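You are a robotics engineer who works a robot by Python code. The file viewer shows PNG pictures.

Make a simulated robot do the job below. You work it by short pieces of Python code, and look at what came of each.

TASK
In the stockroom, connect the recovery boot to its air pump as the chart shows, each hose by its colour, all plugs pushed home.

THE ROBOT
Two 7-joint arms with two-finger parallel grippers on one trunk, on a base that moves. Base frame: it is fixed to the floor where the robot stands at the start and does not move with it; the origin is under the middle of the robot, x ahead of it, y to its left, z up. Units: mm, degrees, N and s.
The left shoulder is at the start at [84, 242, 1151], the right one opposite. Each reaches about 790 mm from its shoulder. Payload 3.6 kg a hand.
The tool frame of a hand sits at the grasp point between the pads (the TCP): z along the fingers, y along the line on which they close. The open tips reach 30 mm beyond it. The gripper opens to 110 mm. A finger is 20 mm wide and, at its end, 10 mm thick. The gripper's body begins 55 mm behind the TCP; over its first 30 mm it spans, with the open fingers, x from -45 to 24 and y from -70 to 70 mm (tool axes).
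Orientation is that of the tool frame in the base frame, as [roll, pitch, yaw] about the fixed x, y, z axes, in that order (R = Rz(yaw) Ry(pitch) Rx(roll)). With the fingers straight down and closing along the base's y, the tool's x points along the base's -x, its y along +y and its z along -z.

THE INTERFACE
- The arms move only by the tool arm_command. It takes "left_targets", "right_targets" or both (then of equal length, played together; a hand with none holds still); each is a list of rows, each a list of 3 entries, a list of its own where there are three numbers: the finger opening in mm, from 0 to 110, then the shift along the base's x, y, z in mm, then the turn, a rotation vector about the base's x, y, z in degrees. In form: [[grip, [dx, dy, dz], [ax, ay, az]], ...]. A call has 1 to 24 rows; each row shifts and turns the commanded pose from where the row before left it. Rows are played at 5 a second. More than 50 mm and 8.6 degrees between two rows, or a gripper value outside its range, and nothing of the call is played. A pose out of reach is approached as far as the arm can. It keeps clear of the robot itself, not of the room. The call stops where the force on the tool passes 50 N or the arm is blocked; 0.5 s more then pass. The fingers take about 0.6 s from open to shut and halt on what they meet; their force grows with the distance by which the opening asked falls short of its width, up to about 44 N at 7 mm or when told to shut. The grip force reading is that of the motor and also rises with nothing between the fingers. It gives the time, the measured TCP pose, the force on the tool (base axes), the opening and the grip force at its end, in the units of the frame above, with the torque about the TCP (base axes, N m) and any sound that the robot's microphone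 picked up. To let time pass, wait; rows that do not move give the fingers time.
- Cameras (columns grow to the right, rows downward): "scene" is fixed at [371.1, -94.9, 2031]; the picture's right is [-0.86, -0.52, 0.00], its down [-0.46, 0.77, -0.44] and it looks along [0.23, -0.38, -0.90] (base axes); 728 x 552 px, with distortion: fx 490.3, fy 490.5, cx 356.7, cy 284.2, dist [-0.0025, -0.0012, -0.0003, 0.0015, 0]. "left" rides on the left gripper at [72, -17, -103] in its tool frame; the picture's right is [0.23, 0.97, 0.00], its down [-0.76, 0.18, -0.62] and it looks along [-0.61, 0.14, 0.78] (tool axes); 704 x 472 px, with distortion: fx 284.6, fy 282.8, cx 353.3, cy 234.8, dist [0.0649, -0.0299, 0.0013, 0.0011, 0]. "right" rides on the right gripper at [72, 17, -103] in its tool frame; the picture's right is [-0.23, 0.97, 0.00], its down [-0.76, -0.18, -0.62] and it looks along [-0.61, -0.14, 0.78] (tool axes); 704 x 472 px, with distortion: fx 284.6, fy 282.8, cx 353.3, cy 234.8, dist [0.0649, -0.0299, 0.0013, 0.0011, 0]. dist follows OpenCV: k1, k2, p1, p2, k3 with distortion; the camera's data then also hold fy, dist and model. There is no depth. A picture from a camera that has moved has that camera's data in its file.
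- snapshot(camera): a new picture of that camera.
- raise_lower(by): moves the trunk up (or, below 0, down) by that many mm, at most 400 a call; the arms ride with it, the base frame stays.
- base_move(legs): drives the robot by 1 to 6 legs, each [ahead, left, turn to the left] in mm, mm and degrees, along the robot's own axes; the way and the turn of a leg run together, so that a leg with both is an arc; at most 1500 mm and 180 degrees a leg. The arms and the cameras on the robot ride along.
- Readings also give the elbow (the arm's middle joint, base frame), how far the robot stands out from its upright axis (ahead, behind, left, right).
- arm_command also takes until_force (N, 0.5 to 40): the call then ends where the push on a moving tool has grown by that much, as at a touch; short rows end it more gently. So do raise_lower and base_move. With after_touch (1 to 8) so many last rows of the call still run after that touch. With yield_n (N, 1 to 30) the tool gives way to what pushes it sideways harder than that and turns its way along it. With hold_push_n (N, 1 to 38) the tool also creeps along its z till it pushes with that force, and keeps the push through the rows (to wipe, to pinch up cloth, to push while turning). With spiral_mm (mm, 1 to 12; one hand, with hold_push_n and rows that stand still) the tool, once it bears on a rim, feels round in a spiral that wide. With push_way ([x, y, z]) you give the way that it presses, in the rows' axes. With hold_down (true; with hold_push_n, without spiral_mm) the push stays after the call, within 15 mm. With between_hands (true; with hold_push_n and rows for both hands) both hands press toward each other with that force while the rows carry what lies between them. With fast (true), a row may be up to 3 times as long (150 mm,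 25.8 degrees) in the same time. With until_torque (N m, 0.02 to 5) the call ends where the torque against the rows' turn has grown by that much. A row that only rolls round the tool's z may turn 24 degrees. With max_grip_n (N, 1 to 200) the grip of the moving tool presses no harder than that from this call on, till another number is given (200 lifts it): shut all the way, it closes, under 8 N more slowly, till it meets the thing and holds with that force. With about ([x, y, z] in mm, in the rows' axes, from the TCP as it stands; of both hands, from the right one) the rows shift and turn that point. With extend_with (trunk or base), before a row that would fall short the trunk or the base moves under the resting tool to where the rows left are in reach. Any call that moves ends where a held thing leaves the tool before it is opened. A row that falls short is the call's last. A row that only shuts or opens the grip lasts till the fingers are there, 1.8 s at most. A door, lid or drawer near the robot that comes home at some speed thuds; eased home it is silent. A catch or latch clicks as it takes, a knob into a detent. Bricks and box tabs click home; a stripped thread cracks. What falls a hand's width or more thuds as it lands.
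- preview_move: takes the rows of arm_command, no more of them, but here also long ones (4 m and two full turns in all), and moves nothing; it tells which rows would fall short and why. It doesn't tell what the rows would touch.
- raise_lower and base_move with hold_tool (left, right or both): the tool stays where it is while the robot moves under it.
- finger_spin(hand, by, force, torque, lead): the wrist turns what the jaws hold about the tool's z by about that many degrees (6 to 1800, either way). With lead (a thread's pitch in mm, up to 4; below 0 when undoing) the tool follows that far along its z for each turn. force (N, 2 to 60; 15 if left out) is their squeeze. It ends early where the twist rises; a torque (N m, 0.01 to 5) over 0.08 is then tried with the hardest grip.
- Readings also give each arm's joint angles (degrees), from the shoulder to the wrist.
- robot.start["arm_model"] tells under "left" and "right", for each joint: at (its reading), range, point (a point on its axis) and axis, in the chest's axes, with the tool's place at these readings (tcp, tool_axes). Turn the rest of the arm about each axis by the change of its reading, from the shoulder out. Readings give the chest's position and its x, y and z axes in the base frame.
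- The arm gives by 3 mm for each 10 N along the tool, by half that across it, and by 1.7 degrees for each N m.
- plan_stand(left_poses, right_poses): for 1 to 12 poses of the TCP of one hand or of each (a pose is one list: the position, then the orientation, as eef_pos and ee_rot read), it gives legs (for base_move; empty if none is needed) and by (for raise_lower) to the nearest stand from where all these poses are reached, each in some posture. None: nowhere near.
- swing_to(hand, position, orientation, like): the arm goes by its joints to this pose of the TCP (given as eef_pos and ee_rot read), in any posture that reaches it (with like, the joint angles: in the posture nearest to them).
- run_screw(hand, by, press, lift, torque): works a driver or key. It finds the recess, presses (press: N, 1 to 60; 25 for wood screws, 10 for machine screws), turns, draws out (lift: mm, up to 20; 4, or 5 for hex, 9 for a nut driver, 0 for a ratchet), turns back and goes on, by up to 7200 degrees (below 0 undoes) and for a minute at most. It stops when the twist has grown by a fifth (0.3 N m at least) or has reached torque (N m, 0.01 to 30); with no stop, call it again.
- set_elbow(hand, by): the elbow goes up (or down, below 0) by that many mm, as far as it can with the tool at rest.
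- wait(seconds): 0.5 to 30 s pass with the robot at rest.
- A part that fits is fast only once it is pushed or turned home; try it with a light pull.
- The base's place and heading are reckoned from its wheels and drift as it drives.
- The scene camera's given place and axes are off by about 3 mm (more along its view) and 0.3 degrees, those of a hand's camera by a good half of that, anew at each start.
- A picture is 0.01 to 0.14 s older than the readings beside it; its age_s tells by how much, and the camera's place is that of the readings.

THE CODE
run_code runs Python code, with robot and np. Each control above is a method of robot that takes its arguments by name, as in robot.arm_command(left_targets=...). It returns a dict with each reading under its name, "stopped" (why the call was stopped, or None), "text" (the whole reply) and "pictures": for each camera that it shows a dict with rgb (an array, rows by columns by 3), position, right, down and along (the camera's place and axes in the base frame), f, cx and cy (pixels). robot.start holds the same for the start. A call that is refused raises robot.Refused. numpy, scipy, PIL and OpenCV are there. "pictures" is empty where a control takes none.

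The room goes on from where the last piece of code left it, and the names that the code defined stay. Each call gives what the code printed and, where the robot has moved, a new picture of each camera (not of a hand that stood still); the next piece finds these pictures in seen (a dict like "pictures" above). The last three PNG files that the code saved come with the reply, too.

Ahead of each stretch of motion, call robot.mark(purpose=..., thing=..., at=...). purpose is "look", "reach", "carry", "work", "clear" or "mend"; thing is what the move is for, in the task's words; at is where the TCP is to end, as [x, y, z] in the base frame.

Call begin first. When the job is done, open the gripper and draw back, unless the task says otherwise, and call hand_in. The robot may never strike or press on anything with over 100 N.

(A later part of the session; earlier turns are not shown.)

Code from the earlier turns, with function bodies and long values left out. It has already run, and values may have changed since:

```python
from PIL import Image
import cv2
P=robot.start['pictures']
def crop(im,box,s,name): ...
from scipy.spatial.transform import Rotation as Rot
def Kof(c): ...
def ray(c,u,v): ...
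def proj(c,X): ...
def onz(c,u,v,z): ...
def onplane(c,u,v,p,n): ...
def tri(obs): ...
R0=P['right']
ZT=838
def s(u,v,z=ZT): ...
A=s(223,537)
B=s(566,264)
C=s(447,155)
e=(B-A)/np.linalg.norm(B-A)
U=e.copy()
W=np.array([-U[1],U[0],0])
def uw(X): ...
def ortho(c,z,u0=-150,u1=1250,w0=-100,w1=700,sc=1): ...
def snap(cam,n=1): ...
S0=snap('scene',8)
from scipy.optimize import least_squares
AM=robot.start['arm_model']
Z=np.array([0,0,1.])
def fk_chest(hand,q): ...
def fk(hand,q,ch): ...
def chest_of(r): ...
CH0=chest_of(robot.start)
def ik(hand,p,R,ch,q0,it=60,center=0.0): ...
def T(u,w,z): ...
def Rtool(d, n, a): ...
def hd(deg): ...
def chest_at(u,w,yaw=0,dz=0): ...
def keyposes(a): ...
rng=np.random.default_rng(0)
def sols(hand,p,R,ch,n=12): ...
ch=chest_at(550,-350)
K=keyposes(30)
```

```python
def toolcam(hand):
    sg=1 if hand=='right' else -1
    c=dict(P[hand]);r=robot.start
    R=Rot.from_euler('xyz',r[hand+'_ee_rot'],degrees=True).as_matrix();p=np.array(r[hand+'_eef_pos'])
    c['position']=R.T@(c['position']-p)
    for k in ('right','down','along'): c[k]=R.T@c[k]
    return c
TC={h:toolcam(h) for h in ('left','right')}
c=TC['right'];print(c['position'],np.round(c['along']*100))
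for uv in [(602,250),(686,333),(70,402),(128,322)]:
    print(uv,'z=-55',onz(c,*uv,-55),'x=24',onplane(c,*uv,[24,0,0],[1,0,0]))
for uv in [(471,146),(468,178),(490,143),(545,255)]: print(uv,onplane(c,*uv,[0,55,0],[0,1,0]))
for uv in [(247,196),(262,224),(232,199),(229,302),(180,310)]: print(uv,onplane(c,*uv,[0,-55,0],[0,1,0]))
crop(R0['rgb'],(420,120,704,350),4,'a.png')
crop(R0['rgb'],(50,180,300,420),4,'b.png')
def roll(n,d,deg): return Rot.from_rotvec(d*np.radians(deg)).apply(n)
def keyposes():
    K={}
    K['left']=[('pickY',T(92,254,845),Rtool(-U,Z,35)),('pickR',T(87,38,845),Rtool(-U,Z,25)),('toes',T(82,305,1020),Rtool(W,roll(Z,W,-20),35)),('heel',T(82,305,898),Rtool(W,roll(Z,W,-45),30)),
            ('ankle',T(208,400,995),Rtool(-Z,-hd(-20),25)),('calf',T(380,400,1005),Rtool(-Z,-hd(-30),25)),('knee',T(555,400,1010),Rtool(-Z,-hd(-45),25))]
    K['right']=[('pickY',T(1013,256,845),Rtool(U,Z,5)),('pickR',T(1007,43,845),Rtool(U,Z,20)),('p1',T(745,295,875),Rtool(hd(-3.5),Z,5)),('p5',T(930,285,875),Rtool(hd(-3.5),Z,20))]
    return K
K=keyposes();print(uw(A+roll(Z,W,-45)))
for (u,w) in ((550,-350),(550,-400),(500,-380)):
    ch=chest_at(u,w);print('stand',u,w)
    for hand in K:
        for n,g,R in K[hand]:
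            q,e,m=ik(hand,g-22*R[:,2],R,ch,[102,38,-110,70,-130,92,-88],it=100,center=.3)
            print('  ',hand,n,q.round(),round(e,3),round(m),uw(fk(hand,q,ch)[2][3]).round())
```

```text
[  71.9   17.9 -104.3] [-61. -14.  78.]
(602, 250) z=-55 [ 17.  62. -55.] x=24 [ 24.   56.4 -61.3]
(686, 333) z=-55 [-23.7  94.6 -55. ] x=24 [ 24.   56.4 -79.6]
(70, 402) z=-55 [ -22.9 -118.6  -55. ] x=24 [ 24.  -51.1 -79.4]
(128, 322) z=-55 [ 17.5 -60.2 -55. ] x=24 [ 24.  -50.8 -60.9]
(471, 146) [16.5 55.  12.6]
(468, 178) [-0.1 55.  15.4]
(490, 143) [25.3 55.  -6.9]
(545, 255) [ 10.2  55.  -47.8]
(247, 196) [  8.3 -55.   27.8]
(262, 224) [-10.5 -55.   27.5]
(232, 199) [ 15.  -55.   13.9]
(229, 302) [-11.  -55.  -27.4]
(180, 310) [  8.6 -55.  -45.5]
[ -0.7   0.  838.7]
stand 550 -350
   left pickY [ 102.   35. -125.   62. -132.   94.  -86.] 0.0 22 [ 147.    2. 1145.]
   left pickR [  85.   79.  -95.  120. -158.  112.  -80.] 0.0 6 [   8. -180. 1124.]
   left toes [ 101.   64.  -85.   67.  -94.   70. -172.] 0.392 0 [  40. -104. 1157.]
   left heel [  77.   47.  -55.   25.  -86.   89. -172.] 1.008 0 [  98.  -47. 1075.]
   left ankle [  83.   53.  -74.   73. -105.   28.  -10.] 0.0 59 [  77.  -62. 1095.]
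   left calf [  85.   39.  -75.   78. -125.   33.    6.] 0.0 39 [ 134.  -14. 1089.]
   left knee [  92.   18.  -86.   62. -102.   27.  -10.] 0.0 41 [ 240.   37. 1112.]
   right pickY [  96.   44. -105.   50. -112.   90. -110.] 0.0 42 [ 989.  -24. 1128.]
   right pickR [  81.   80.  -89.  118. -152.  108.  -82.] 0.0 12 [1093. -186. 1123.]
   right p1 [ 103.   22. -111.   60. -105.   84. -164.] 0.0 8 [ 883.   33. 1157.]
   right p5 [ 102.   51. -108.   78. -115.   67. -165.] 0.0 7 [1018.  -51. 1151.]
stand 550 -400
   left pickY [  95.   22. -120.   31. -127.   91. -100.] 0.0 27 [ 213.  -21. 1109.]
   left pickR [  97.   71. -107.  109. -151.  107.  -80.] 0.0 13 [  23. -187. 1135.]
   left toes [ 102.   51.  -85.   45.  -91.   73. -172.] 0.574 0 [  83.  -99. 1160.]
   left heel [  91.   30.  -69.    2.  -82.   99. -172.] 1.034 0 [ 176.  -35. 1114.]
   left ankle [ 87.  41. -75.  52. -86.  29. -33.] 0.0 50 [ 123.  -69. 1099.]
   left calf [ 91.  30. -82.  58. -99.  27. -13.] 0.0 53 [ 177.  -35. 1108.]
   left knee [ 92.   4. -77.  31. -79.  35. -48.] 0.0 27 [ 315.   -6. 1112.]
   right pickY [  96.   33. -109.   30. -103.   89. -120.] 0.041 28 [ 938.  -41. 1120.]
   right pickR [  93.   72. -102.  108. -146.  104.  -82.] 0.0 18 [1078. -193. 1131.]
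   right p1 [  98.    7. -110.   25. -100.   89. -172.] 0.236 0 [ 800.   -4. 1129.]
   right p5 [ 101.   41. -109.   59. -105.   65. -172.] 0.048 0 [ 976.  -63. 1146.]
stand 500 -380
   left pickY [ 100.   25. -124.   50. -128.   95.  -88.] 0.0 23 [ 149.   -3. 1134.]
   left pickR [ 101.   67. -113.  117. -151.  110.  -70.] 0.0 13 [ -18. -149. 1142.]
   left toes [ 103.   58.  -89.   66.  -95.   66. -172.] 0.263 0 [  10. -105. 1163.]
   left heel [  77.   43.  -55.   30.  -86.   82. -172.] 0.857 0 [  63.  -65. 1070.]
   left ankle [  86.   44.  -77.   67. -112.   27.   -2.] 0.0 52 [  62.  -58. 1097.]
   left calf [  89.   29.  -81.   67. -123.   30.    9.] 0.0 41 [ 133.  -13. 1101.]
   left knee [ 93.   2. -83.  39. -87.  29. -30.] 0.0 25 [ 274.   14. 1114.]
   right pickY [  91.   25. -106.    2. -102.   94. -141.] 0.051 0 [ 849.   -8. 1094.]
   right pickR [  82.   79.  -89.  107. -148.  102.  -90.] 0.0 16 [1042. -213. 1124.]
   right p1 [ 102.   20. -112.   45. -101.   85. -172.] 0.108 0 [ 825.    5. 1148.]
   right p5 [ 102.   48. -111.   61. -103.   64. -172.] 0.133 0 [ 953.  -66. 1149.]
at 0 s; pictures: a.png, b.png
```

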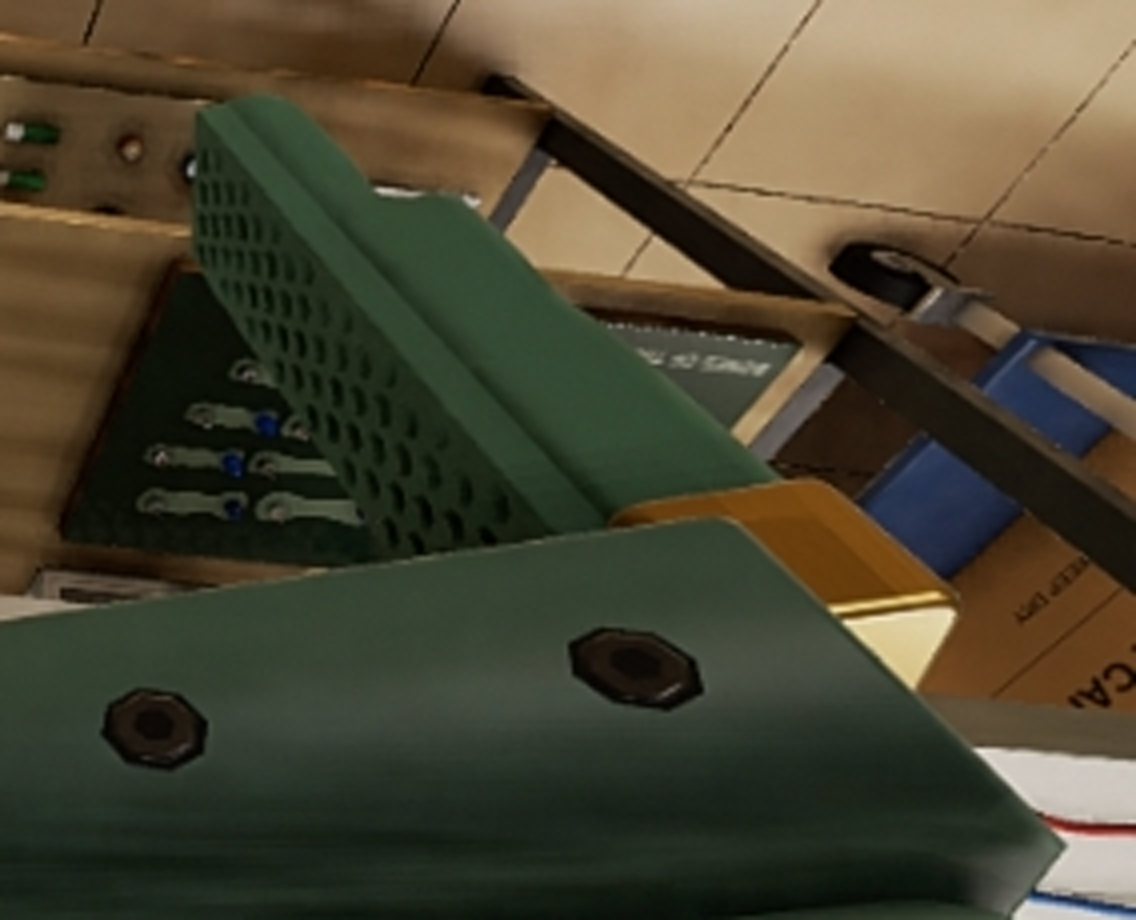

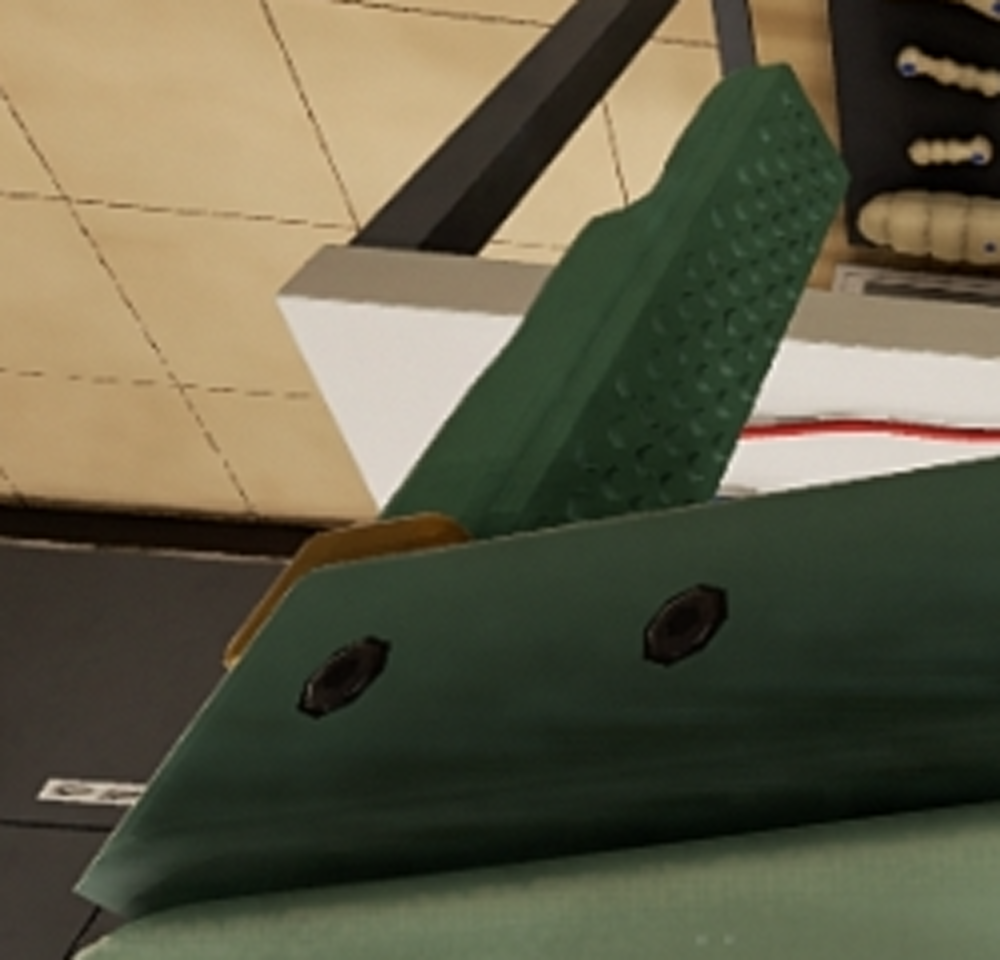

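```python
def best(hand,g,R,ch,seeds):
    b=None
    for s_ in seeds:
        q,e,m=ik(hand,g-22*R[:,2],R,ch,s_,it=120,center=.4)
        if e<2e-3 and (b is None or m>b[1]): b=(q,m)
    return b
for dz in (0,80):
  ch=chest_at(560,-340,dz=dz)
  for nm,g in (('toes',T(82,305,1020)),('heel',T(82,305,898))):
    for a in (25,38):
        for rl in (-40,-20,0,20):
            R=Rtool(W,roll(Z,W,rl),a)
            b=best('left',g,R,ch,[[115,38,-125,70,-130,80,-140],[125,50,-135,70,-130,80,-140]])
            print(dz,nm,a,rl,None if b is None else (b[0].round(),round(b[1])))
ch=chest_at(560,-340)
K=keyposes()
for hand in K:
    for n,g,R in K[hand]:
        b=best(hand,g,R,ch,[[80,40,-70,70,90,-90,100],[100,38,-110,70,100,-90,140]])
        print(hand,n,None if b is None else (b[0].round(),round(b[1]),uw(fk(hand,b[0],ch)[2][3]).round()))
crop(S0['rgb'],(560,300,700,420),7,'a.png')
```

```text
0 toes 25 -40 None
0 toes 25 -20 None
0 toes 25 0 None
0 toes 25 20 None
0 toes 38 -40 None
0 toes 38 -20 None
0 toes 38 0 None
0 toes 38 20 (array([ 119.,   64., -111.,   90., -136.,   70., -172.]), 0)
0 heel 25 -40 None
0 heel 25 -20 None
0 heel 25 0 None
0 heel 25 20 (array([ 110.,   53., -120.,   77., -128.,   65., -167.]), 5)
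0 heel 38 -40 None
0 heel 38 -20 None
0 heel 38 0 (array([  95.,   66.,  -99.,   79., -115.,   46., -171.]), 1)
0 heel 38 20 (array([ 103.,   62., -112.,   87., -144.,   56., -155.]), 17)
80 toes 25 -40 None
80 toes 25 -20 None
80 toes 25 0 None
80 toes 25 20 (array([ 115.,   54., -120.,   78., -127.,   70., -172.]), 0)
80 toes 38 -40 None
80 toes 38 -20 None
80 toes 38 0 None
80 toes 38 20 (array([ 109.,   63., -112.,   89., -141.,   61., -161.]), 11)
80 heel 25 -40 None
80 heel 25 -20 None
80 heel 25 0 None
80 heel 25 20 (array([ 100.,   50., -121.,   70., -129.,   55., -159.]), 13)
80 heel 38 -40 None
80 heel 38 -20 None
80 heel 38 0 (array([  88.,   61., -103.,   72., -112.,   33., -166.]), 6)
80 heel 38 20 (array([  92.,   58., -112.,   80., -150.,   47., -144.]), 14)
left pickY (array([  60.,   -6.,   34.,   65.,  -27., -106.,   92.]), 17, array([335.,  -4., 967.]))
left pickR (array([  58.,   81.,  -67.,  121.,   94., -116.,  171.]), 1, array([  15., -191., 1107.]))
left toes (array([ 70.,  56., -29.,  68., 107., -94.,  33.]), 57, array([  66.,  -84., 1080.]))
left heel (array([  71.,   32.,   29.,   27.,   79., -114.,   11.]), 25, array([ 139.,  -21., 1047.]))
left ankle (array([ 88., -16.,  83.,  75.,  16., -96., 124.]), 7, array([ 374.,   45., 1089.]))
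left calf (array([ 59., -14.,  26.,  81.,  44., -92., 160.]), 9, array([383.,  -9., 971.]))
left knee (array([ 62., -12.,  -2.,  67.,  53., -77., 166.]), 6, array([381.,   1., 985.]))
right pickY (array([  77.,   45.,  -64.,   57.,  102., -109.,  133.]), 39, array([1005.,  -33., 1071.]))
right pickR (array([  63.,   79.,  -71.,  121.,   98., -113.,  171.]), 1, array([1103., -184., 1108.]))
right p1 (array([  84.,   23.,  -71.,   64.,  103., -110.,   76.]), 46, array([ 898.,   32., 1075.]))
right p5 (array([ 70.,  50., -58.,  82.,  88., -93.,  58.]), 62, array([1025.,  -59., 1056.]))
at 0 s; pictures: a.png
```

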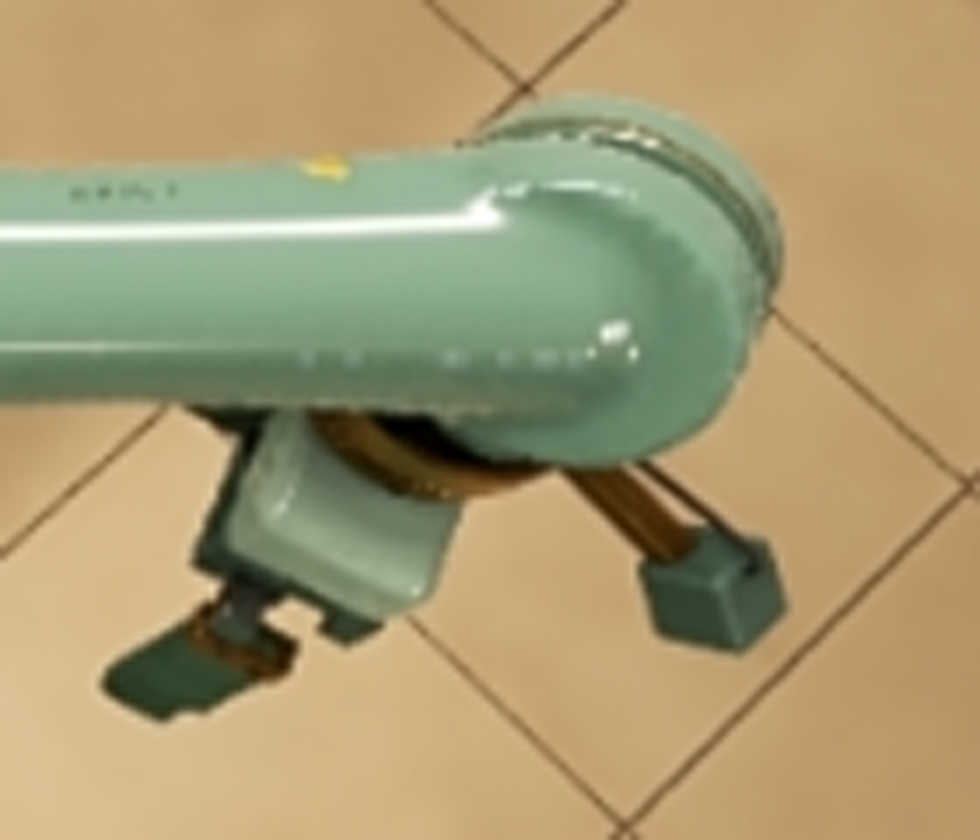

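```python
def RB(d,n,a):
    R=Rtool(d,n,a).copy();R[:,0]*=-1;R[:,1]*=-1;return R
def keyposes():
    K={}
    K['left']=[('pickY',T(92,254,845),RB(-U,Z,38)),('pickG',T(108,200,845),RB(-U,Z,38)),('toes',T(82,305,1020),RB(W,roll(Z,W,-15),38)),('heel',T(82,305,898),RB(W,roll(Z,W,-40),38)),
       ('pickO',T(74,151,845),Rtool(-U,Z,25)),('pickR',T(87,38,845),Rtool(-U,Z,25)),
            ('ankle',T(208,400,995),Rtool(-Z,-hd(-10),25)),('calf',T(380,400,1005),Rtool(-Z,-hd(-20),25)),('knee',T(555,400,1010),Rtool(-Z,-hd(-35),25))]
    K['right']=[('pickY',T(1013,256,845),Rtool(U,Z,6)),('pickR',T(1007,43,845),Rtool(U,Z,12)),('p1',T(745,295,875),Rtool(hd(-3.5),Z,6)),('p5',T(930,285,875),Rtool(hd(-3.5),Z,12))]
    return K
K=keyposes()
seeds={'left':[[95,40,-105,70,-130,80,0]],'right':[[75,45,-64,70,100,-105,100]]}
for (u,w,dz) in ((560,-345,0),(600,-350,0),(520,-360,0)):
    ch=chest_at(u,w,dz=dz);print('stand',u,w,dz)
    for hand in K:
        for n,g,R in K[hand]:
            sd=np.array(seeds[hand][0],float)
            if hand=='left': sd[6]={'pickY':90,'pickG':90,'pickO':-85,'pickR':-85}.get(n,-10)
            q,e,m=ik(hand,g-22*R[:,2],R,ch,sd,it=80,center=.3)
            print('  ',hand,n,q.round(),round(e,3),round(m),uw(fk(hand,q,ch)[2][3]).round())
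print('washer',uw(s(585,205,0)),uw(s(700,290,0)),'cart',uw(s(90,480,0)))
```

```text
stand 560 -345 0
   left pickY [ 101.   37. -122.   63. -138.   97.   94.] 0.0 25 [ 152.    4. 1139.]
   left pickG [ 104.   45. -123.   83. -145.  103.  103.] 0.0 19 [ 116.  -22. 1152.]
   left toes [  94.   67.  -74.   72. -104.   69.  -11.] 0.0 60 [  43. -112. 1142.]
   left heel [ 71.  59. -62.  50. -70.  64. -36.] 0.0 48 [  63.  -97. 1073.]
   left pickO [ 101.   63. -112.   93. -143.   99.  -85.] 0.0 21 [  53.  -95. 1142.]
   left pickR [  80.   80.  -91.  120. -158.  111.  -82.] 0.0 6 [  15. -186. 1123.]
   left ankle [  76.   53.  -64.   80. -139.   36.   17.] 0.0 25 [  86.  -65. 1076.]
   left calf [  81.   39.  -70.   84. -151.   43.   26.] 0.0 13 [ 143.  -13. 1074.]
   left knee [  89.   20.  -81.   71. -139.   35.   23.] 0.0 25 [ 241.   37. 1098.]
   right pickY [  77.   44.  -62.   55.  100. -110.  132.] 0.0 40 [ 999.  -33. 1069.]
   right pickR [  58.   82.  -64.  118.  101. -104.  160.] 0.0 12 [1106. -201. 1114.]
   right p1 [  83.   22.  -70.   63.  101. -109.   76.] 0.0 45 [ 896.   27. 1073.]
   right p5 [  76.   45.  -60.   71.   96. -102.   56.] 0.0 62 [1003.  -38. 1065.]
stand 600 -350 0
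   left pickY [  99.   38. -120.   57. -138.   93.   89.] 0.0 26 [ 184.   -7. 1131.]
   left pickG [ 102.   48. -121.   79. -146.  100.   98.] 0.0 18 [ 143.  -39. 1145.]
   left toes [  95.   65.  -75.   62. -100.   71.  -22.] 0.0 60 [  87. -109. 1145.]
   left heel [ 78.  52. -65.  26. -71.  78. -52.] 0.0 24 [ 130.  -64. 1080.]
   left pickO [  99.   65. -109.   87. -142.   97.  -91.] 0.0 22 [  87. -109. 1138.]
   left pickR [  71.   83.  -80.  115. -156.  107.  -88.] 0.0 8 [  51. -208. 1124.]
   left ankle [  79.   55.  -69.   74. -124.   30.    8.] 0.0 40 [ 119.  -73. 1090.]
   left calf [  81.   43.  -69.   82. -142.   39.   20.] 0.0 22 [ 167.  -29. 1077.]
   left knee [  89.   24.  -80.   72. -133.   34.   16.] 0.0 31 [ 255.   24. 1097.]
   right pickY [  79.   42.  -68.   59.  102. -109.  139.] 0.0 33 [1031.  -30. 1073.]
   right pickR [  70.   77.  -76.  121.  102. -107.  169.] 0.0 3 [1139. -180. 1108.]
   right p1 [  83.   16.  -69.   58.   99. -110.   77.] 0.0 39 [ 901.   31. 1072.]
   right p5 [  77.   41.  -63.   72.   96. -102.   61.] 0.0 62 [1028.  -30. 1065.]
stand 520 -360 0
   left pickY [ 101.   30. -123.   59. -136.   98.   95.] 0.0 24 [ 143.    6. 1138.]
   left pickG [ 105.   38. -125.   80. -141.  103.  105.] 0.0 22 [ 107.  -14. 1156.]
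   left toes [  95.   63.  -77.   75. -107.   68.   -3.] 0.0 57 [  12. -111. 1144.]
   left heel [ 71.  58. -63.  56. -72.  58. -27.] 0.0 54 [  27. -107. 1071.]
   left pickO [ 104.   56. -116.   93. -139.   99.  -79.] 0.0 25 [  33.  -81. 1151.]
   left pickR [  94.   73. -106.  120. -155.  112.  -75.] 0.0 9 [ -12. -160. 1131.]
   left ankle [  78.   47.  -66.   78. -146.   39.   23.] 0.0 18 [  67.  -58. 1075.]
   left calf [  84.   33.  -75.   79. -153.   43.   32.] 0.0 11 [ 134.   -7. 1083.]
   left knee [  92.   11.  -86.   61. -135.   31.   24.] 0.0 29 [ 246.   33. 1111.]
   right pickY [  74.   34.  -35.   37.   78. -114.  118.] 0.0 35 [ 923.  -25. 1057.]
   right pickR [  55.   82.  -59.  110.  100. -101.  151.] 0.0 21 [1067. -220. 1115.]
   right p1 [  82.   23.  -64.   58.   99. -110.   68.] 0.0 46 [ 861.    9. 1070.]
   right p5 [  75.   42.  -52.   60.   93. -103.   46.] 0.0 58 [ 954.  -46. 1061.]
washer [2026.5  279.2    0. ] [2078.5 -356.4    0. ] cart [-479.2  594.5    0. ]
at 0 s; pictures: none, as the robot has not moved
```

```python
from scipy import ndimage as ndi
def colmask(rgb,col):
    h=cv2.cvtColor(rgb,cv2.COLOR_RGB2HSV).astype(int);H,Sa,V=h[...,0],h[...,1],h[...,2]
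    rg={'yel':(20,35),'grn':(45,85),'org':(7,19),'blu':(95,120),'red':(-8,6)}[col]
    H=np.where(H>160,H-180,H)
    return (H>=rg[0])&(H<=rg[1])&(Sa>120)&(V>70)
guess=dict(yel=((92,254),(1013,256)),grn=((108,200),(1027,203)),org=((74,151),(994,150)),blu=((99,87),(1019,88)),red=((87,38),(1007,43)))
PL={};tiles=[]
for col,g in guess.items():
    row=[]
    for k,(u,w) in enumerate(g):
        o=ortho(S0,ZT+8,u-40,u+40,w-20,w+20,5);m=colmask(o,col)
        m=cv2.morphologyEx(m.astype(np.uint8),cv2.MORPH_OPEN,np.ones((40,40),np.uint8))
        ys,xs=np.nonzero(m);PL[col,'LR'[k]]=T(u-40+xs.mean()/5,w+20-ys.mean()/5,ZT+8)
        print(col,k,uw(PL[col,'LR'[k]]),np.ptp(xs)/5,np.ptp(ys)/5);row.append(o)
    tiles.append(np.hstack(row))
Image.fromarray(np.vstack(tiles)).save('a.png')
tgt=T(550,-355,0);th=np.degrees(np.arctan2(W[1],W[0]))
d=Rot.from_euler('z',-th/2,degrees=True).apply(tgt-np.array([1,2,0]))/np.sinc(np.radians(th/2)/np.pi)
print(tgt,th,d)
robot.mark(purpose='reach',thing='hoses on the table',at=[float(x) for x in T(580,57,1114)])
r=robot.base_move(legs=[[float(d[0]),float(d[1]),float(th)]])
print(r['text'])
```

```text
yel 0 [ 93.7 254.3 846. ] 28.0 16.4
yel 1 [1013.4  256.6  846. ] 28.0 17.0
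code9:15: RuntimeWarning: Mean of empty slice.
  ys,xs=np.nonzero(m);PL[col,'LR'[k]]=T(u-40+xs.mean()/5,w+20-ys.mean()/5,ZT+8)
numpy/_core/_methods.py:144: RuntimeWarning: invalid value encountered in scalar divide
  ret = ret.dtype.type(ret / rcount)
Traceback (most recent call last):
  File "code9", line 16, in <module>
    print(col,k,uw(PL[col,'LR'[k]]),np.ptp(xs)/5,np.ptp(ys)/5);row.append(o)
                                    ~~~~~~^^^^
ValueError: zero-size array to reduction operation maximum which has no identity
at 0 s; pictures: none, as the robot has not moved
```

```python
def colmask(rgb,col,smin=95):
    h=cv2.cvtColor(rgb,cv2.COLOR_RGB2HSV).astype(int);H,Sa,V=h[...,0],h[...,1],h[...,2]
    rg={'yel':(20,35),'grn':(45,85),'org':(7,19),'blu':(95,120),'red':(-8,6)}[col]
    H=np.where(H>160,H-180,H)
    return (H>=rg[0])&(H<=rg[1])&(Sa>smin)&(V>60)
PL={};tiles=[]
for col,g in guess.items():
    row=[]
    for k,(u,w) in enumerate(g):
        o=ortho(S0,ZT+8,u-40,u+40,w-20,w+20,5);m=colmask(o,col)
        m=cv2.morphologyEx(m.astype(np.uint8),cv2.MORPH_OPEN,np.ones((40,40),np.uint8))
        ys,xs=np.nonzero(m);row.append(o)
        if len(xs)==0: PL[col,'LR'[k]]=T(u,w,ZT+8);print(col,k,'guess');continue
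        PL[col,'LR'[k]]=T(u-40+xs.mean()/5,w+20-ys.mean()/5,ZT+8)
        print(col,k,uw(PL[col,'LR'[k]]),np.ptp(xs)/5,np.ptp(ys)/5)
    tiles.append(np.hstack(row))
Image.fromarray(np.vstack(tiles)).save('a.png')
tgt=T(550,-355,0);th=np.degrees(np.arctan2(W[1],W[0]))
d=Rot.from_euler('z',-th/2,degrees=True).apply(tgt-np.array([1,2,0]))/np.sinc(np.radians(th/2)/np.pi)
print(tgt,th,d)
robot.mark(purpose='reach',thing='hoses on the table',at=[float(x) for x in T(580,57,1114)])
r=robot.base_move(legs=[[float(d[0]),float(d[1]),float(th)]])
print(r['text'])
```

```text
yel 0 [ 93.4 254.4 846. ] 29.4 18.2
yel 1 [1010.5  256.7  846. ] 49.6 19.2
grn 0 [109.7 198.6 846. ] 25.8 14.2
grn 1 [1029.   204.1  846. ] 25.6 14.4
org 0 [ 74.5 150.9 846. ] 28.6 17.4
org 1 [994.6 151.6 846. ] 30.4 18.6
blu 0 [ 99.8  88.1 846. ] 25.8 13.0
blu 1 [1019.2   88.6  846. ] 25.2 12.6
red 0 [ 87.5  39.1 846. ] 27.8 15.4
red 1 [1007.7   44.6  846. ] 30.0 16.0
[  76.7 -307.6    0. ] -21.190384254658287 [ 132.1 -292.1    0. ]
t: 2.5
left_eef_pos: [447.0, -495.8, 1113.1]
left_ee_rot: [179.8, -0.1, 158.3]
left_force: [-0.4, -0.5, -0.6]
left_wrist_torque: [0.0, -0.02, -0.01]
left_grip_width: 109.7
left_gripper_force: 0.1
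left_joint angles: [126.5, 8.0, -91.3, 94.3, -99.5, 110.2, -129.5]
left_elbow: [511.0, -212.5, 1289.3]
right_eef_pos: [-60.2, -904.8, 1040.5]
right_ee_rot: [179.9, -0.1, 158.4]
right_force: [0.1, -0.6, 0.8]
right_wrist_torque: [-0.02, 0.01, -0.02]
right_grip_width: 110.0
right_gripper_force: 0.1
right_joint angles: [103.7, 33.8, 74.7, 116.8, 37.2, 125.3, -15.8]
right_elbow: [218.1, -842.8, 1175.2]
trunk travel left (down, up): [-268.0, 495.0]
robot x, y, heading: [79.8, -315.9, -21.7]
stands out: [470.0, 310.0, 311.0, 668.0]
chest position: [137.0, -340.7, 1154.9]
chest axes: [[0.9142, -0.364, -0.1783], [0.37, 0.929, 0.0008], [0.1654, -0.0667, 0.984]]
at 3 s; pictures: scene, right, left, a.png
```

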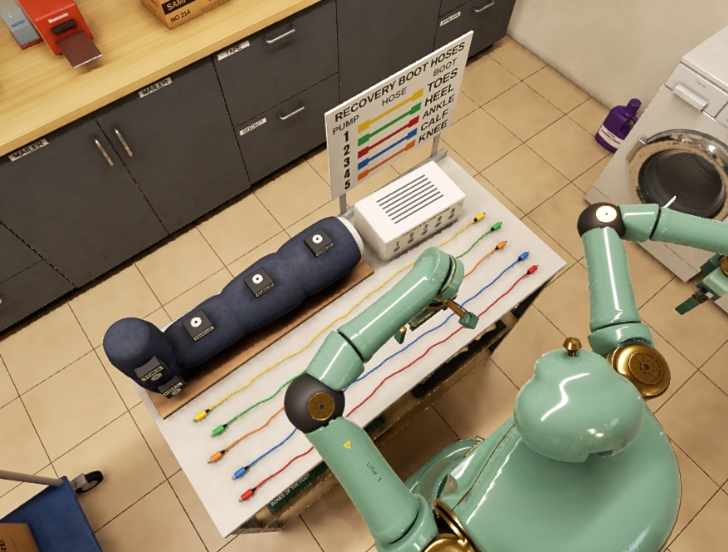

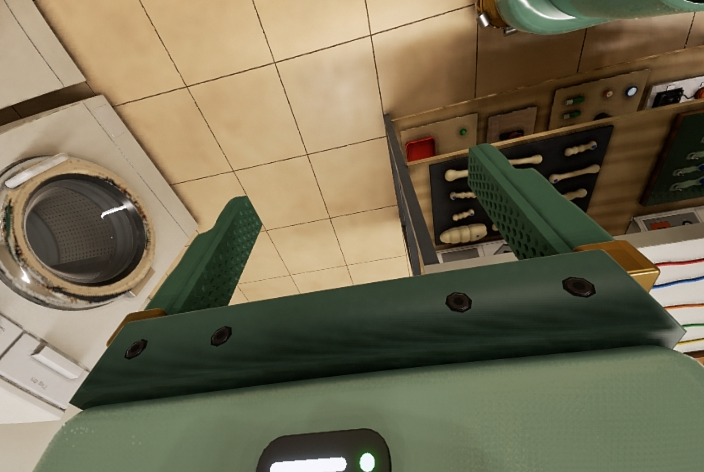

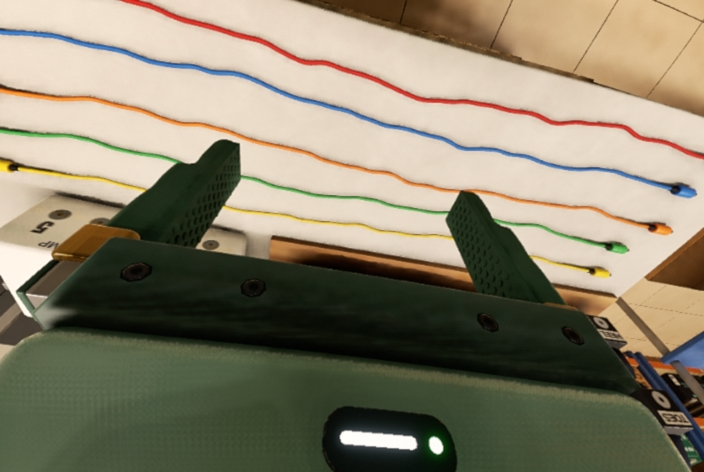

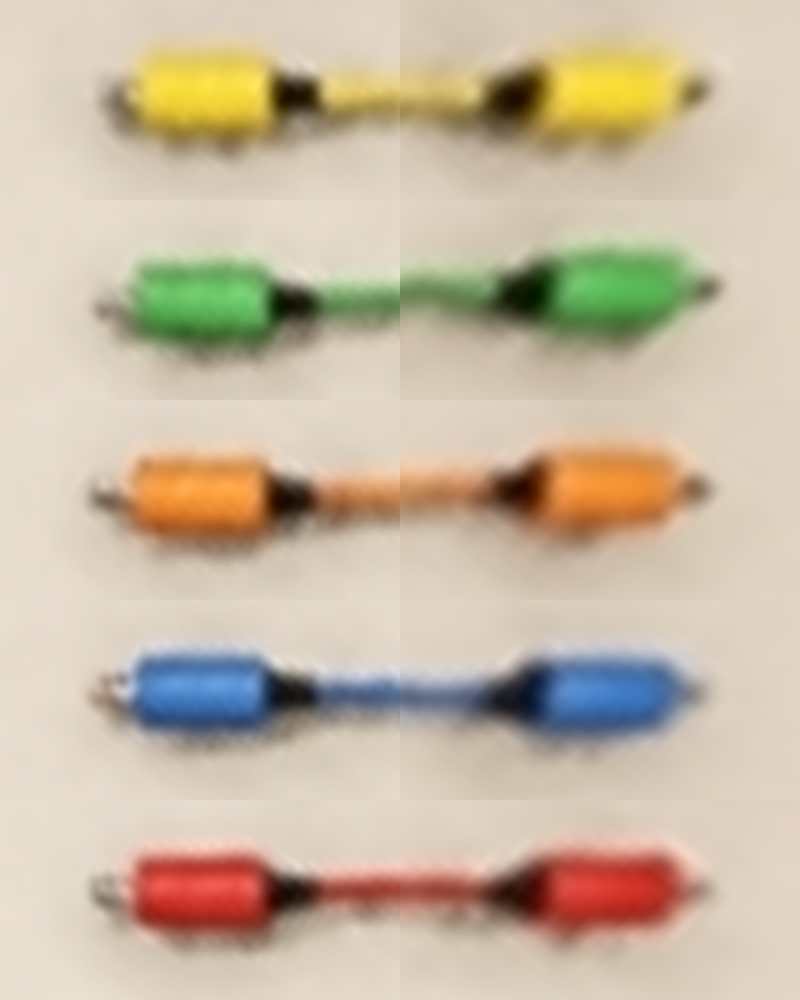

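```python
L1=snap('left',6);R1=snap('right',4);last=r
def gcrop(im,box,s_,name=None,step=10):
    x0,y0,x1,y1=box
    c=cv2.resize(im[y0:y1,x0:x1],None,fx=s_,fy=s_,interpolation=cv2.INTER_CUBIC)
    for x in range(-(-x0//step)*step,x1,step):
        X=int((x-x0+.5)*s_);cv2.line(c,(X,0),(X,8),(255,0,255),1);cv2.putText(c,str(x),(X-12,20),0,.4,(255,0,255),1)
    for y in range(-(-y0//step)*step,y1,step):
        Y=int((y-y0+.5)*s_);cv2.line(c,(0,Y),(8,Y),(255,0,255),1);cv2.putText(c,str(y),(10,Y+4),0,.4,(255,0,255),1)
    if name: Image.fromarray(c).save(name)
    return c
gcrop(L1['rgb'],(570,170,704,440),4,'a.png')
gcrop(L1['rgb'],(0,150,280,290),5,'b.png')
Image.fromarray(np.hstack([gcrop(S0['rgb'],(130,345,200,405),10),gcrop(S0['rgb'],(385,200,465,260),10)])).save('c.png')
```

```text
at 3 s; pictures: a.png, b.png, c.png
```

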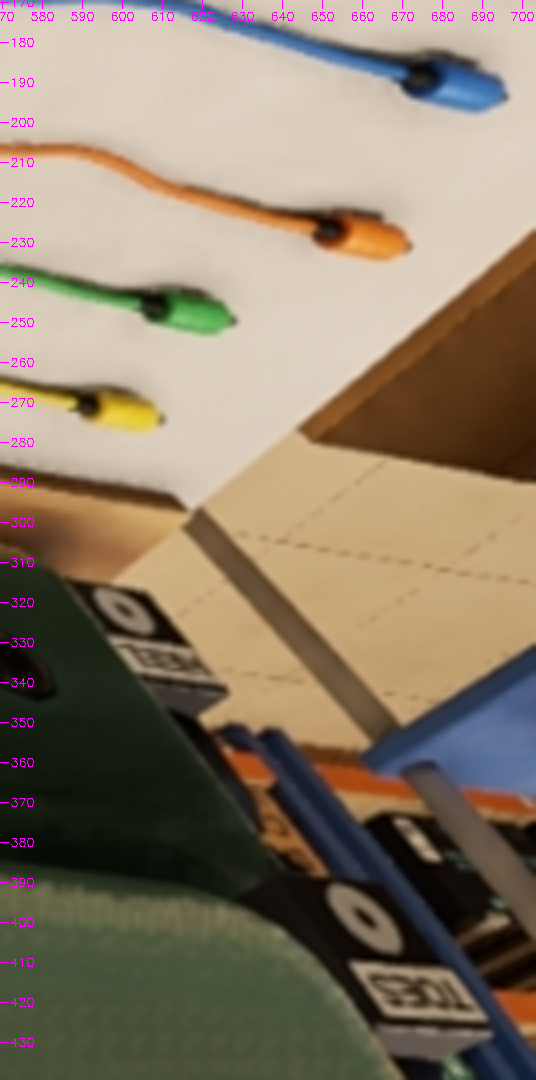

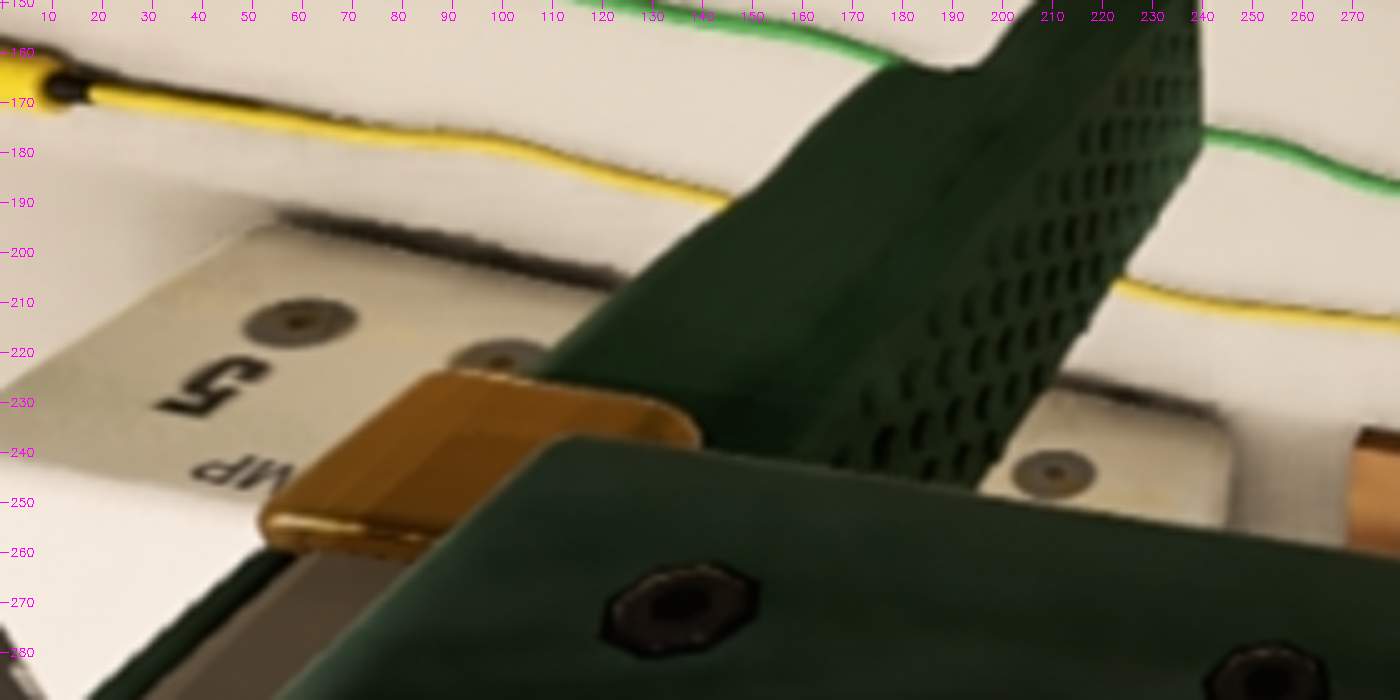

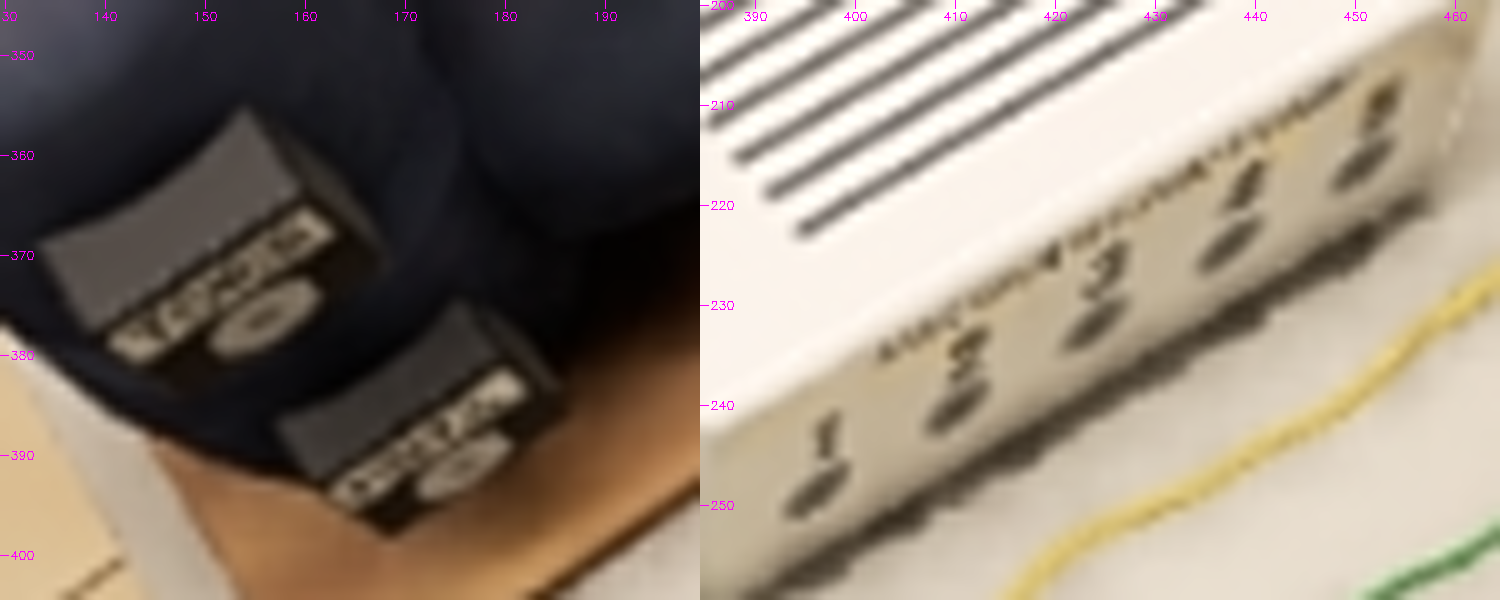

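```python
pairs={'toes':((156.1,376.4),(661,399.3)),'heel':((175.9,391.1),(600.4,322)),'p1':((396.2,248.5),(210.4,244.3)),'p5':((450.8,215.8),(59.5,213.9)),'p4':((437.2,224.0),(99.5,222))}
for n,(a,b) in pairs.items():
    X,e=tri([(S0,*a),(L1,*b)]);print(n,uw(X),e)
for col,b in dict(yel=(600.5,272),grn=(618,247.5),org=(661,228.7),blu=(684.5,191.5)).items():
    a=proj(S0,PL[col,'L'])[0];X,e=tri([(S0,*a),(L1,*b)]);print(col,uw(X),e)
a=proj(S0,T(1013.4-14,256.6,846))[0];X,e=tri([(S0,*a),(L1,10,166.5)]);print(uw(X),e)
print(uw(L1['position']))
for h in ('left','right'):
    p,R,_,_=fk(h,last[h+'_joint angles'],chest_of(last));print(p-np.array(last[h+'_eef_pos']))
```

```text
toes [  85.9  317.9 1037.1] [4.1, 4.1]
heel [ 84.7 319.6 908. ] [3.8, 3.8]
p1 [748.2 308.  882.5] [7.8, 7.8]
p5 [924.7 283.4 900.1] [8.2, 8.2]
p4 [880.2 288.4 897.2] [8.8, 8.8]
yel [ 94.5 255.5 850. ] [2.5, 2.5]
grn [110.7 199.1 851.1] [2.0, 2.0]
org [ 75.4 151.6 850.7] [1.8, 1.8]
blu [100.5  88.4 851.6] [1.3, 1.3]
[985.2 240.4 876.5] [7.5, 7.5]
[ 607.   -14.3 1218.1]
[0.5 0.5 1.6]
[ 0.9 -0.4  0.4]
at 3 s; pictures: none, as the robot has not moved
```

```python
from scipy.spatial import cKDTree
def moved(c,par,ctr):
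    R=Rot.from_rotvec(np.radians([0,0,par[2]])).as_matrix();c=dict(c)
    c['position']=R@(np.array(c['position'])-ctr)+ctr+np.array([par[0],par[1],par[3] if len(par)>3 else 0])
    for k in ('right','down','along'): c[k]=R@np.array(c[k])
    return c
def rays(c,uv):
    p=cv2.undistortPointsIter(np.array(uv,float).reshape(-1,1,2),Kof(c),np.array(c['dist'],float),None,None,(3,50,1e-9))[:,0]
    d=p[:,:1]*np.array(c['right'])+p[:,1:]*np.array(c['down'])+np.array(c['along'])
    return d/np.linalg.norm(d,axis=1)[:,None]
def hose_curve(c,z,col,w0,u0=140,u1=960):
    o=ortho(c,z,u0,u1,w0-32,w0+32,2);m=colmask(o,col,70)
    sat=cv2.cvtColor(o,cv2.COLOR_RGB2HSV)[...,1].astype(float)*m
    ww=w0+32-np.arange(o.shape[0])/2;n=m.sum(0)
    wc=(sat*ww[:,None]).sum(0)/np.maximum(sat.sum(0),1);ok=(n>=4)&(n<22)
    return (u0+np.arange(o.shape[1])/2)[ok],wc[ok]
W0=dict(yel=256,grn=202,org=152,blu=88,red=42)
ctr=T(550,200,0)
obsL={}
for col in W0:
    u_,w_=hose_curve(L1,ZT+2.5,col,W0[col]);X=A+u_[:,None]*U+w_[:,None]*W;X[:,2]=ZT+2.5
    uv=proj(L1,X);ok=(uv[:,0]>3)&(uv[:,0]<700)&(uv[:,1]>3)
    if col=='grn': ok&=~(((uv[:,0]>170)&(uv[:,0]<245))|((uv[:,0]>440)&(uv[:,0]<510)))
    obsL[col]=uv[ok][::6]
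obsS={}
for col in W0:
    u_,w_=hose_curve(S0,ZT+2.5,col,W0[col],110,990);X=A+u_[:,None]*U+ndi.gaussian_filter1d(w_,6)[:,None]*W;X[:,2]=ZT+2.5
    obsS[col]=rays(S0,proj(S0,X))
pp=[(a,b) for a,b in pairs.values()]+[(proj(S0,PL[col,'L'])[0],b) for col,b in dict(yel=(600.5,272),grn=(618,247.5),org=(661,228.7),blu=(684.5,191.5)).items()]
def res(x):
    c=moved(S0,x[:3],ctr);Rz=Rot.from_rotvec(np.radians([0,0,x[2]])).as_matrix();out=[]
    for col in W0:
        d=obsS[col]@Rz.T;Xs=c['position']+d*((x[3]-c['position'][2])/d[:,2])[:,None]
        d=rays(L1,obsL[col]);Xl=L1['position']+d*((x[3]-L1['position'][2])/d[:,2])[:,None]
        out+=list(((Xl-A)@W-np.interp((Xl-A)@U,(Xs-A)@U,(Xs-A)@W)))
    for a,b in pp:
        o1,d1=ray(c,*a);o2,d2=ray(L1,*b);n=np.cross(d1,d2);out.append(3*(o1-o2)@n/np.linalg.norm(n))
    return np.array(out)
f=least_squares(res,[0,0,0,840],loss='soft_l1');print(f.x.round(2).tolist(),np.std(f.fun),f.fun[-9:]/3)
S1=moved(S0,f.x[:3],ctr);SOFF=f.x[:3].copy()
print('shift u,w',f.x[0]*U[0]+f.x[1]*U[1],f.x[0]*W[0]+f.x[1]*W[1])
for n,(a,b) in pairs.items():
    X,e=tri([(S1,*a),(L1,*b)]);print(n,uw(X),e)
for a,b in pp[5:]:
    X,e=tri([(S1,*a),(L1,*b)]);print(uw(X),e)
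```

```text
[-7.73, -14.35, -0.45, 856.91] 0.43913723509161395 [ 0.5  0.4  0.2 -0.5 -1.4  1.2  0.9  0.3 -0.3]
shift u,w 16.17502288862493 -2.0228439978180166
toes [ 102.4  312.1 1043.5] [0.3, 0.3]
heel [102.  312.8 918.6] [0.2, 0.2]
p1 [751.  298.3 895.3] [0.1, 0.1]
p5 [937.5 284.6 895.2] [0.3, 0.3]
p4 [890.  287.7 895.7] [0.7, 0.7]
[111.9 249.5 862.8] [0.6, 0.6]
[127.8 194.2 864. ] [0.4, 0.4]
[ 92.7 148.1 862.9] [0.1, 0.1]
[117.3  86.1 863.8] [0.1, 0.1]
at 3 s; pictures: none, as the robot has not moved
```

```python
ZT=853.
A_old,U_old,W_old=A.copy(),U.copy(),W.copy()
A=onz(S1,223,537,ZT);B=onz(S1,566,264,ZT);U=(B-A)/np.linalg.norm(B-A);W=np.array([-U[1],U[0],0])
for k in PL:
    uv=proj(S0,PL[k])[0];PL[k]=onz(S1,*uv,ZT+8)
PL['yel','R']=onz(S1,*proj(S0,A_old+1013.6*U_old+256.6*W_old+8*Z)[0],ZT+8)
for k in PL: print(k,uw(PL[k]))
SK={n:tri([(S1,*a),(L1,*b)])[0] for n,(a,b) in pairs.items()}
for n in SK: print(n,uw(SK[n]))
print('robot',uw(np.array(last['robot x, y, heading'])))
def camtool(hand):
    sg=1 if hand=='right' else -1
    rt=np.array([-sg*.2277,.9737,0]);al=np.array([-.607,-sg*.1419,.7819]);rt/=np.linalg.norm(rt);al-=rt*(al@rt);al/=np.linalg.norm(al)
    return np.array([72,17.*sg,-103]),np.stack([rt,np.cross(al,rt),al],1)
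def pose_from_cam(hand,c):
    t,Rc=camtool(hand);M=np.stack([c['right'],c['down'],c['along']],1)
    R=Rot.from_matrix(M@Rc.T).as_matrix();return np.array(c['position'])-R@t,R
def pose(hand): return pose_from_cam(hand,robot.snapshot(camera=hand)['pictures'][hand])
def eul(R): return [float(x) for x in Rot.from_matrix(R).as_euler('xyz',degrees=True)]
fl=lambda v:[float(x) for x in v]
for h in ('left','right'): print(h,pose(h)[0],last[h+'_eef_pos'],eul(pose(h)[1]))
ch=chest_of(last)
RL=RB(-U,Z,38);RR=Rtool(U,Z,6)
goal={'left':(T(135,150,1040),RL,[101,45,-122,80,-138,97,94]),'right':(T(1005,140,1050),RR,[77,55,-62,80,100,-110,132])}
QG={}
for h,(p,R,sd) in goal.items():
    q,e,m=ik(h,p,R,ch,sd,it=40,center=.1);QG[h]=q;print(h,q.round(),e,m)
    q0=np.array(last[h+'_joint angles'])
    for t in np.linspace(0,1,9):
        pp_,RR_,pts,_=fk(h,q0+(q-q0)*t,ch);print('   ',uw(pp_).round(),'elbow',uw(pts[3]).round(),'wrist',uw(pts[5]).round())
```

```text
('yel', 'L') [ 92.2 251.2 861. ]
('yel', 'R') [1000.8  253.4  861. ]
('grn', 'L') [108.3 196.1 861. ]
('grn', 'R') [1016.   201.6  861. ]
('org', 'L') [ 73.6 149.  861. ]
('org', 'R') [982.1 149.7 861. ]
('blu', 'L') [ 98.5  87.  861. ]
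('blu', 'R') [1006.4   87.6  861. ]
('red', 'L') [ 86.4  38.6 861. ]
('red', 'R') [995.   44.1 861. ]
toes [  82.2  312.5 1043.5]
heel [ 81.9 313.2 918.6]
p1 [731.  303.8 895.3]
p5 [917.5 291.6 895.2]
p4 [870.  294.2 895.7]
robot [ 541.7 -345.2  -21.7]
left [ 446.8 -494.5 1115. ] [447.0, -495.8, 1113.1] [179.87841492527016, -0.13454512186218837, 158.23868592690172]
right [ -59.3 -905.3 1040.1] [-60.2, -904.8, 1040.5] [179.9582680826029, -0.0868060497268132, 158.27190368315073]
left [ 136.   49. -132.  103. -140.  124.   92.] 9.886444532212084e-16 15.163013101481283
    [ 573.   63. 1115.] elbow [ 288.   18. 1290.] wrist [ 573.   63. 1305.]
    [ 524.  101. 1105.] elbow [ 260.   14. 1292.] wrist [ 540.   87. 1294.]
    [ 471.  131. 1097.] elbow [ 232.    7. 1293.] wrist [ 503.  109. 1283.]
    [ 415.  154. 1090.] elbow [ 205.   -1. 1293.] wrist [ 463.  127. 1271.]
    [ 357.  169. 1082.] elbow [ 178.  -11. 1291.] wrist [ 422.  141. 1258.]
    [ 298.  176. 1074.] elbow [ 152.  -24. 1287.] wrist [ 379.  150. 1244.]
    [ 241.  174. 1064.] elbow [ 127.  -38. 1282.] wrist [ 336.  155. 1228.]
    [ 186.  166. 1053.] elbow [ 104.  -54. 1275.] wrist [ 293.  155. 1210.]
    [ 135.  150. 1040.] elbow [  82.  -72. 1266.] wrist [ 252.  150. 1190.]
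right [ 116.   69.  -95.   92.  136. -128.  157.] 1.4287257137937639e-15 14.830881954804255
    [1141. -257. 1041.] elbow [ 982.  -22. 1174.] wrist [1141. -257. 1231.]
    [1180. -362. 1189.] elbow [ 997.  -36. 1189.] wrist [1116. -257. 1334.]
    [1152. -401. 1401.] elbow [1008.  -50. 1201.] wrist [1068. -232. 1418.]
    [1042. -324. 1594.] elbow [1018.  -63. 1209.] wrist [1012. -181. 1473.]
    [ 903. -141. 1671.] elbow [1027.  -74. 1213.] wrist [ 962. -109. 1493.]
    [ 812.   68. 1589.] elbow [1036.  -86. 1212.] wrist [ 930.  -28. 1475.]
    [ 813.  204. 1397.] elbow [1046.  -99. 1207.] wrist [ 923.   51. 1422.]
    [ 893.  218. 1192.] elbow [1056. -114. 1198.] wrist [ 943.  111. 1340.]
    [1005.  140. 1050.] elbow [1067. -133. 1187.] wrist [ 985.  140. 1239.]
at 3 s; pictures: none, as the robot has not moved
```

```python
robot.mark(purpose='reach',thing='yellow hose, boot-end plug',at=fl(T(125,160,1030)))
try:
    r=robot.swing_to(hand='left',position=fl(T(125,160,1030)),orientation=eul(RL),like=[112,50,-125,90,-140,110,95]);print(r['text'])
except robot.Refused as e: print('refused',e)
robot.mark(purpose='reach',thing='yellow hose, pump-end plug',at=fl(T(1000,110,1060)))
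try:
    r=robot.swing_to(hand='right',position=fl(T(1000,110,1060)),orientation=eul(RR),like=[90,60,-65,90,110,-120,135]);print(r['text'])
except robot.Refused as e: print('refused',e)
```

```text
t: 6.7
left_eef_pos: [703.9, -114.9, 1028.3]
left_ee_rot: [180.0, -38.2, 68.4]
left_force: [-0.6, 0.8, -1.3]
left_wrist_torque: [-0.01, -0.01, 0.01]
left_grip_width: 109.7
left_gripper_force: 0.2
left_joint angles: [130.0, 50.6, -125.8, 100.5, -146.8, 127.2, 87.6]
left_elbow: [508.8, 17.0, 1242.3]
right_eef_pos: [-58.3, -904.4, 1040.8]
right_ee_rot: [180.0, -0.1, 158.4]
right_force: [0.7, 0.1, 0.0]
right_wrist_torque: [0.03, 0.02, 0.0]
right_grip_width: 110.0
right_gripper_force: 0.1
right_joint angles: [103.8, 33.9, 74.6, 116.8, 37.1, 125.3, -15.9]
right_elbow: [218.1, -843.1, 1174.8]
trunk travel left (down, up): [-268.0, 495.0]
robot x, y, heading: [79.8, -315.5, -21.7]
stands out: [578.0, 311.0, 545.0, 668.0]
chest position: [136.3, -339.0, 1154.1]
chest axes: [[0.9142, -0.3637, -0.1787], [0.3697, 0.9291, 0.0001], [0.166, -0.0662, 0.9839]]
refused it found no way there; nothing moved
at 7 s; pictures: scene, left
```

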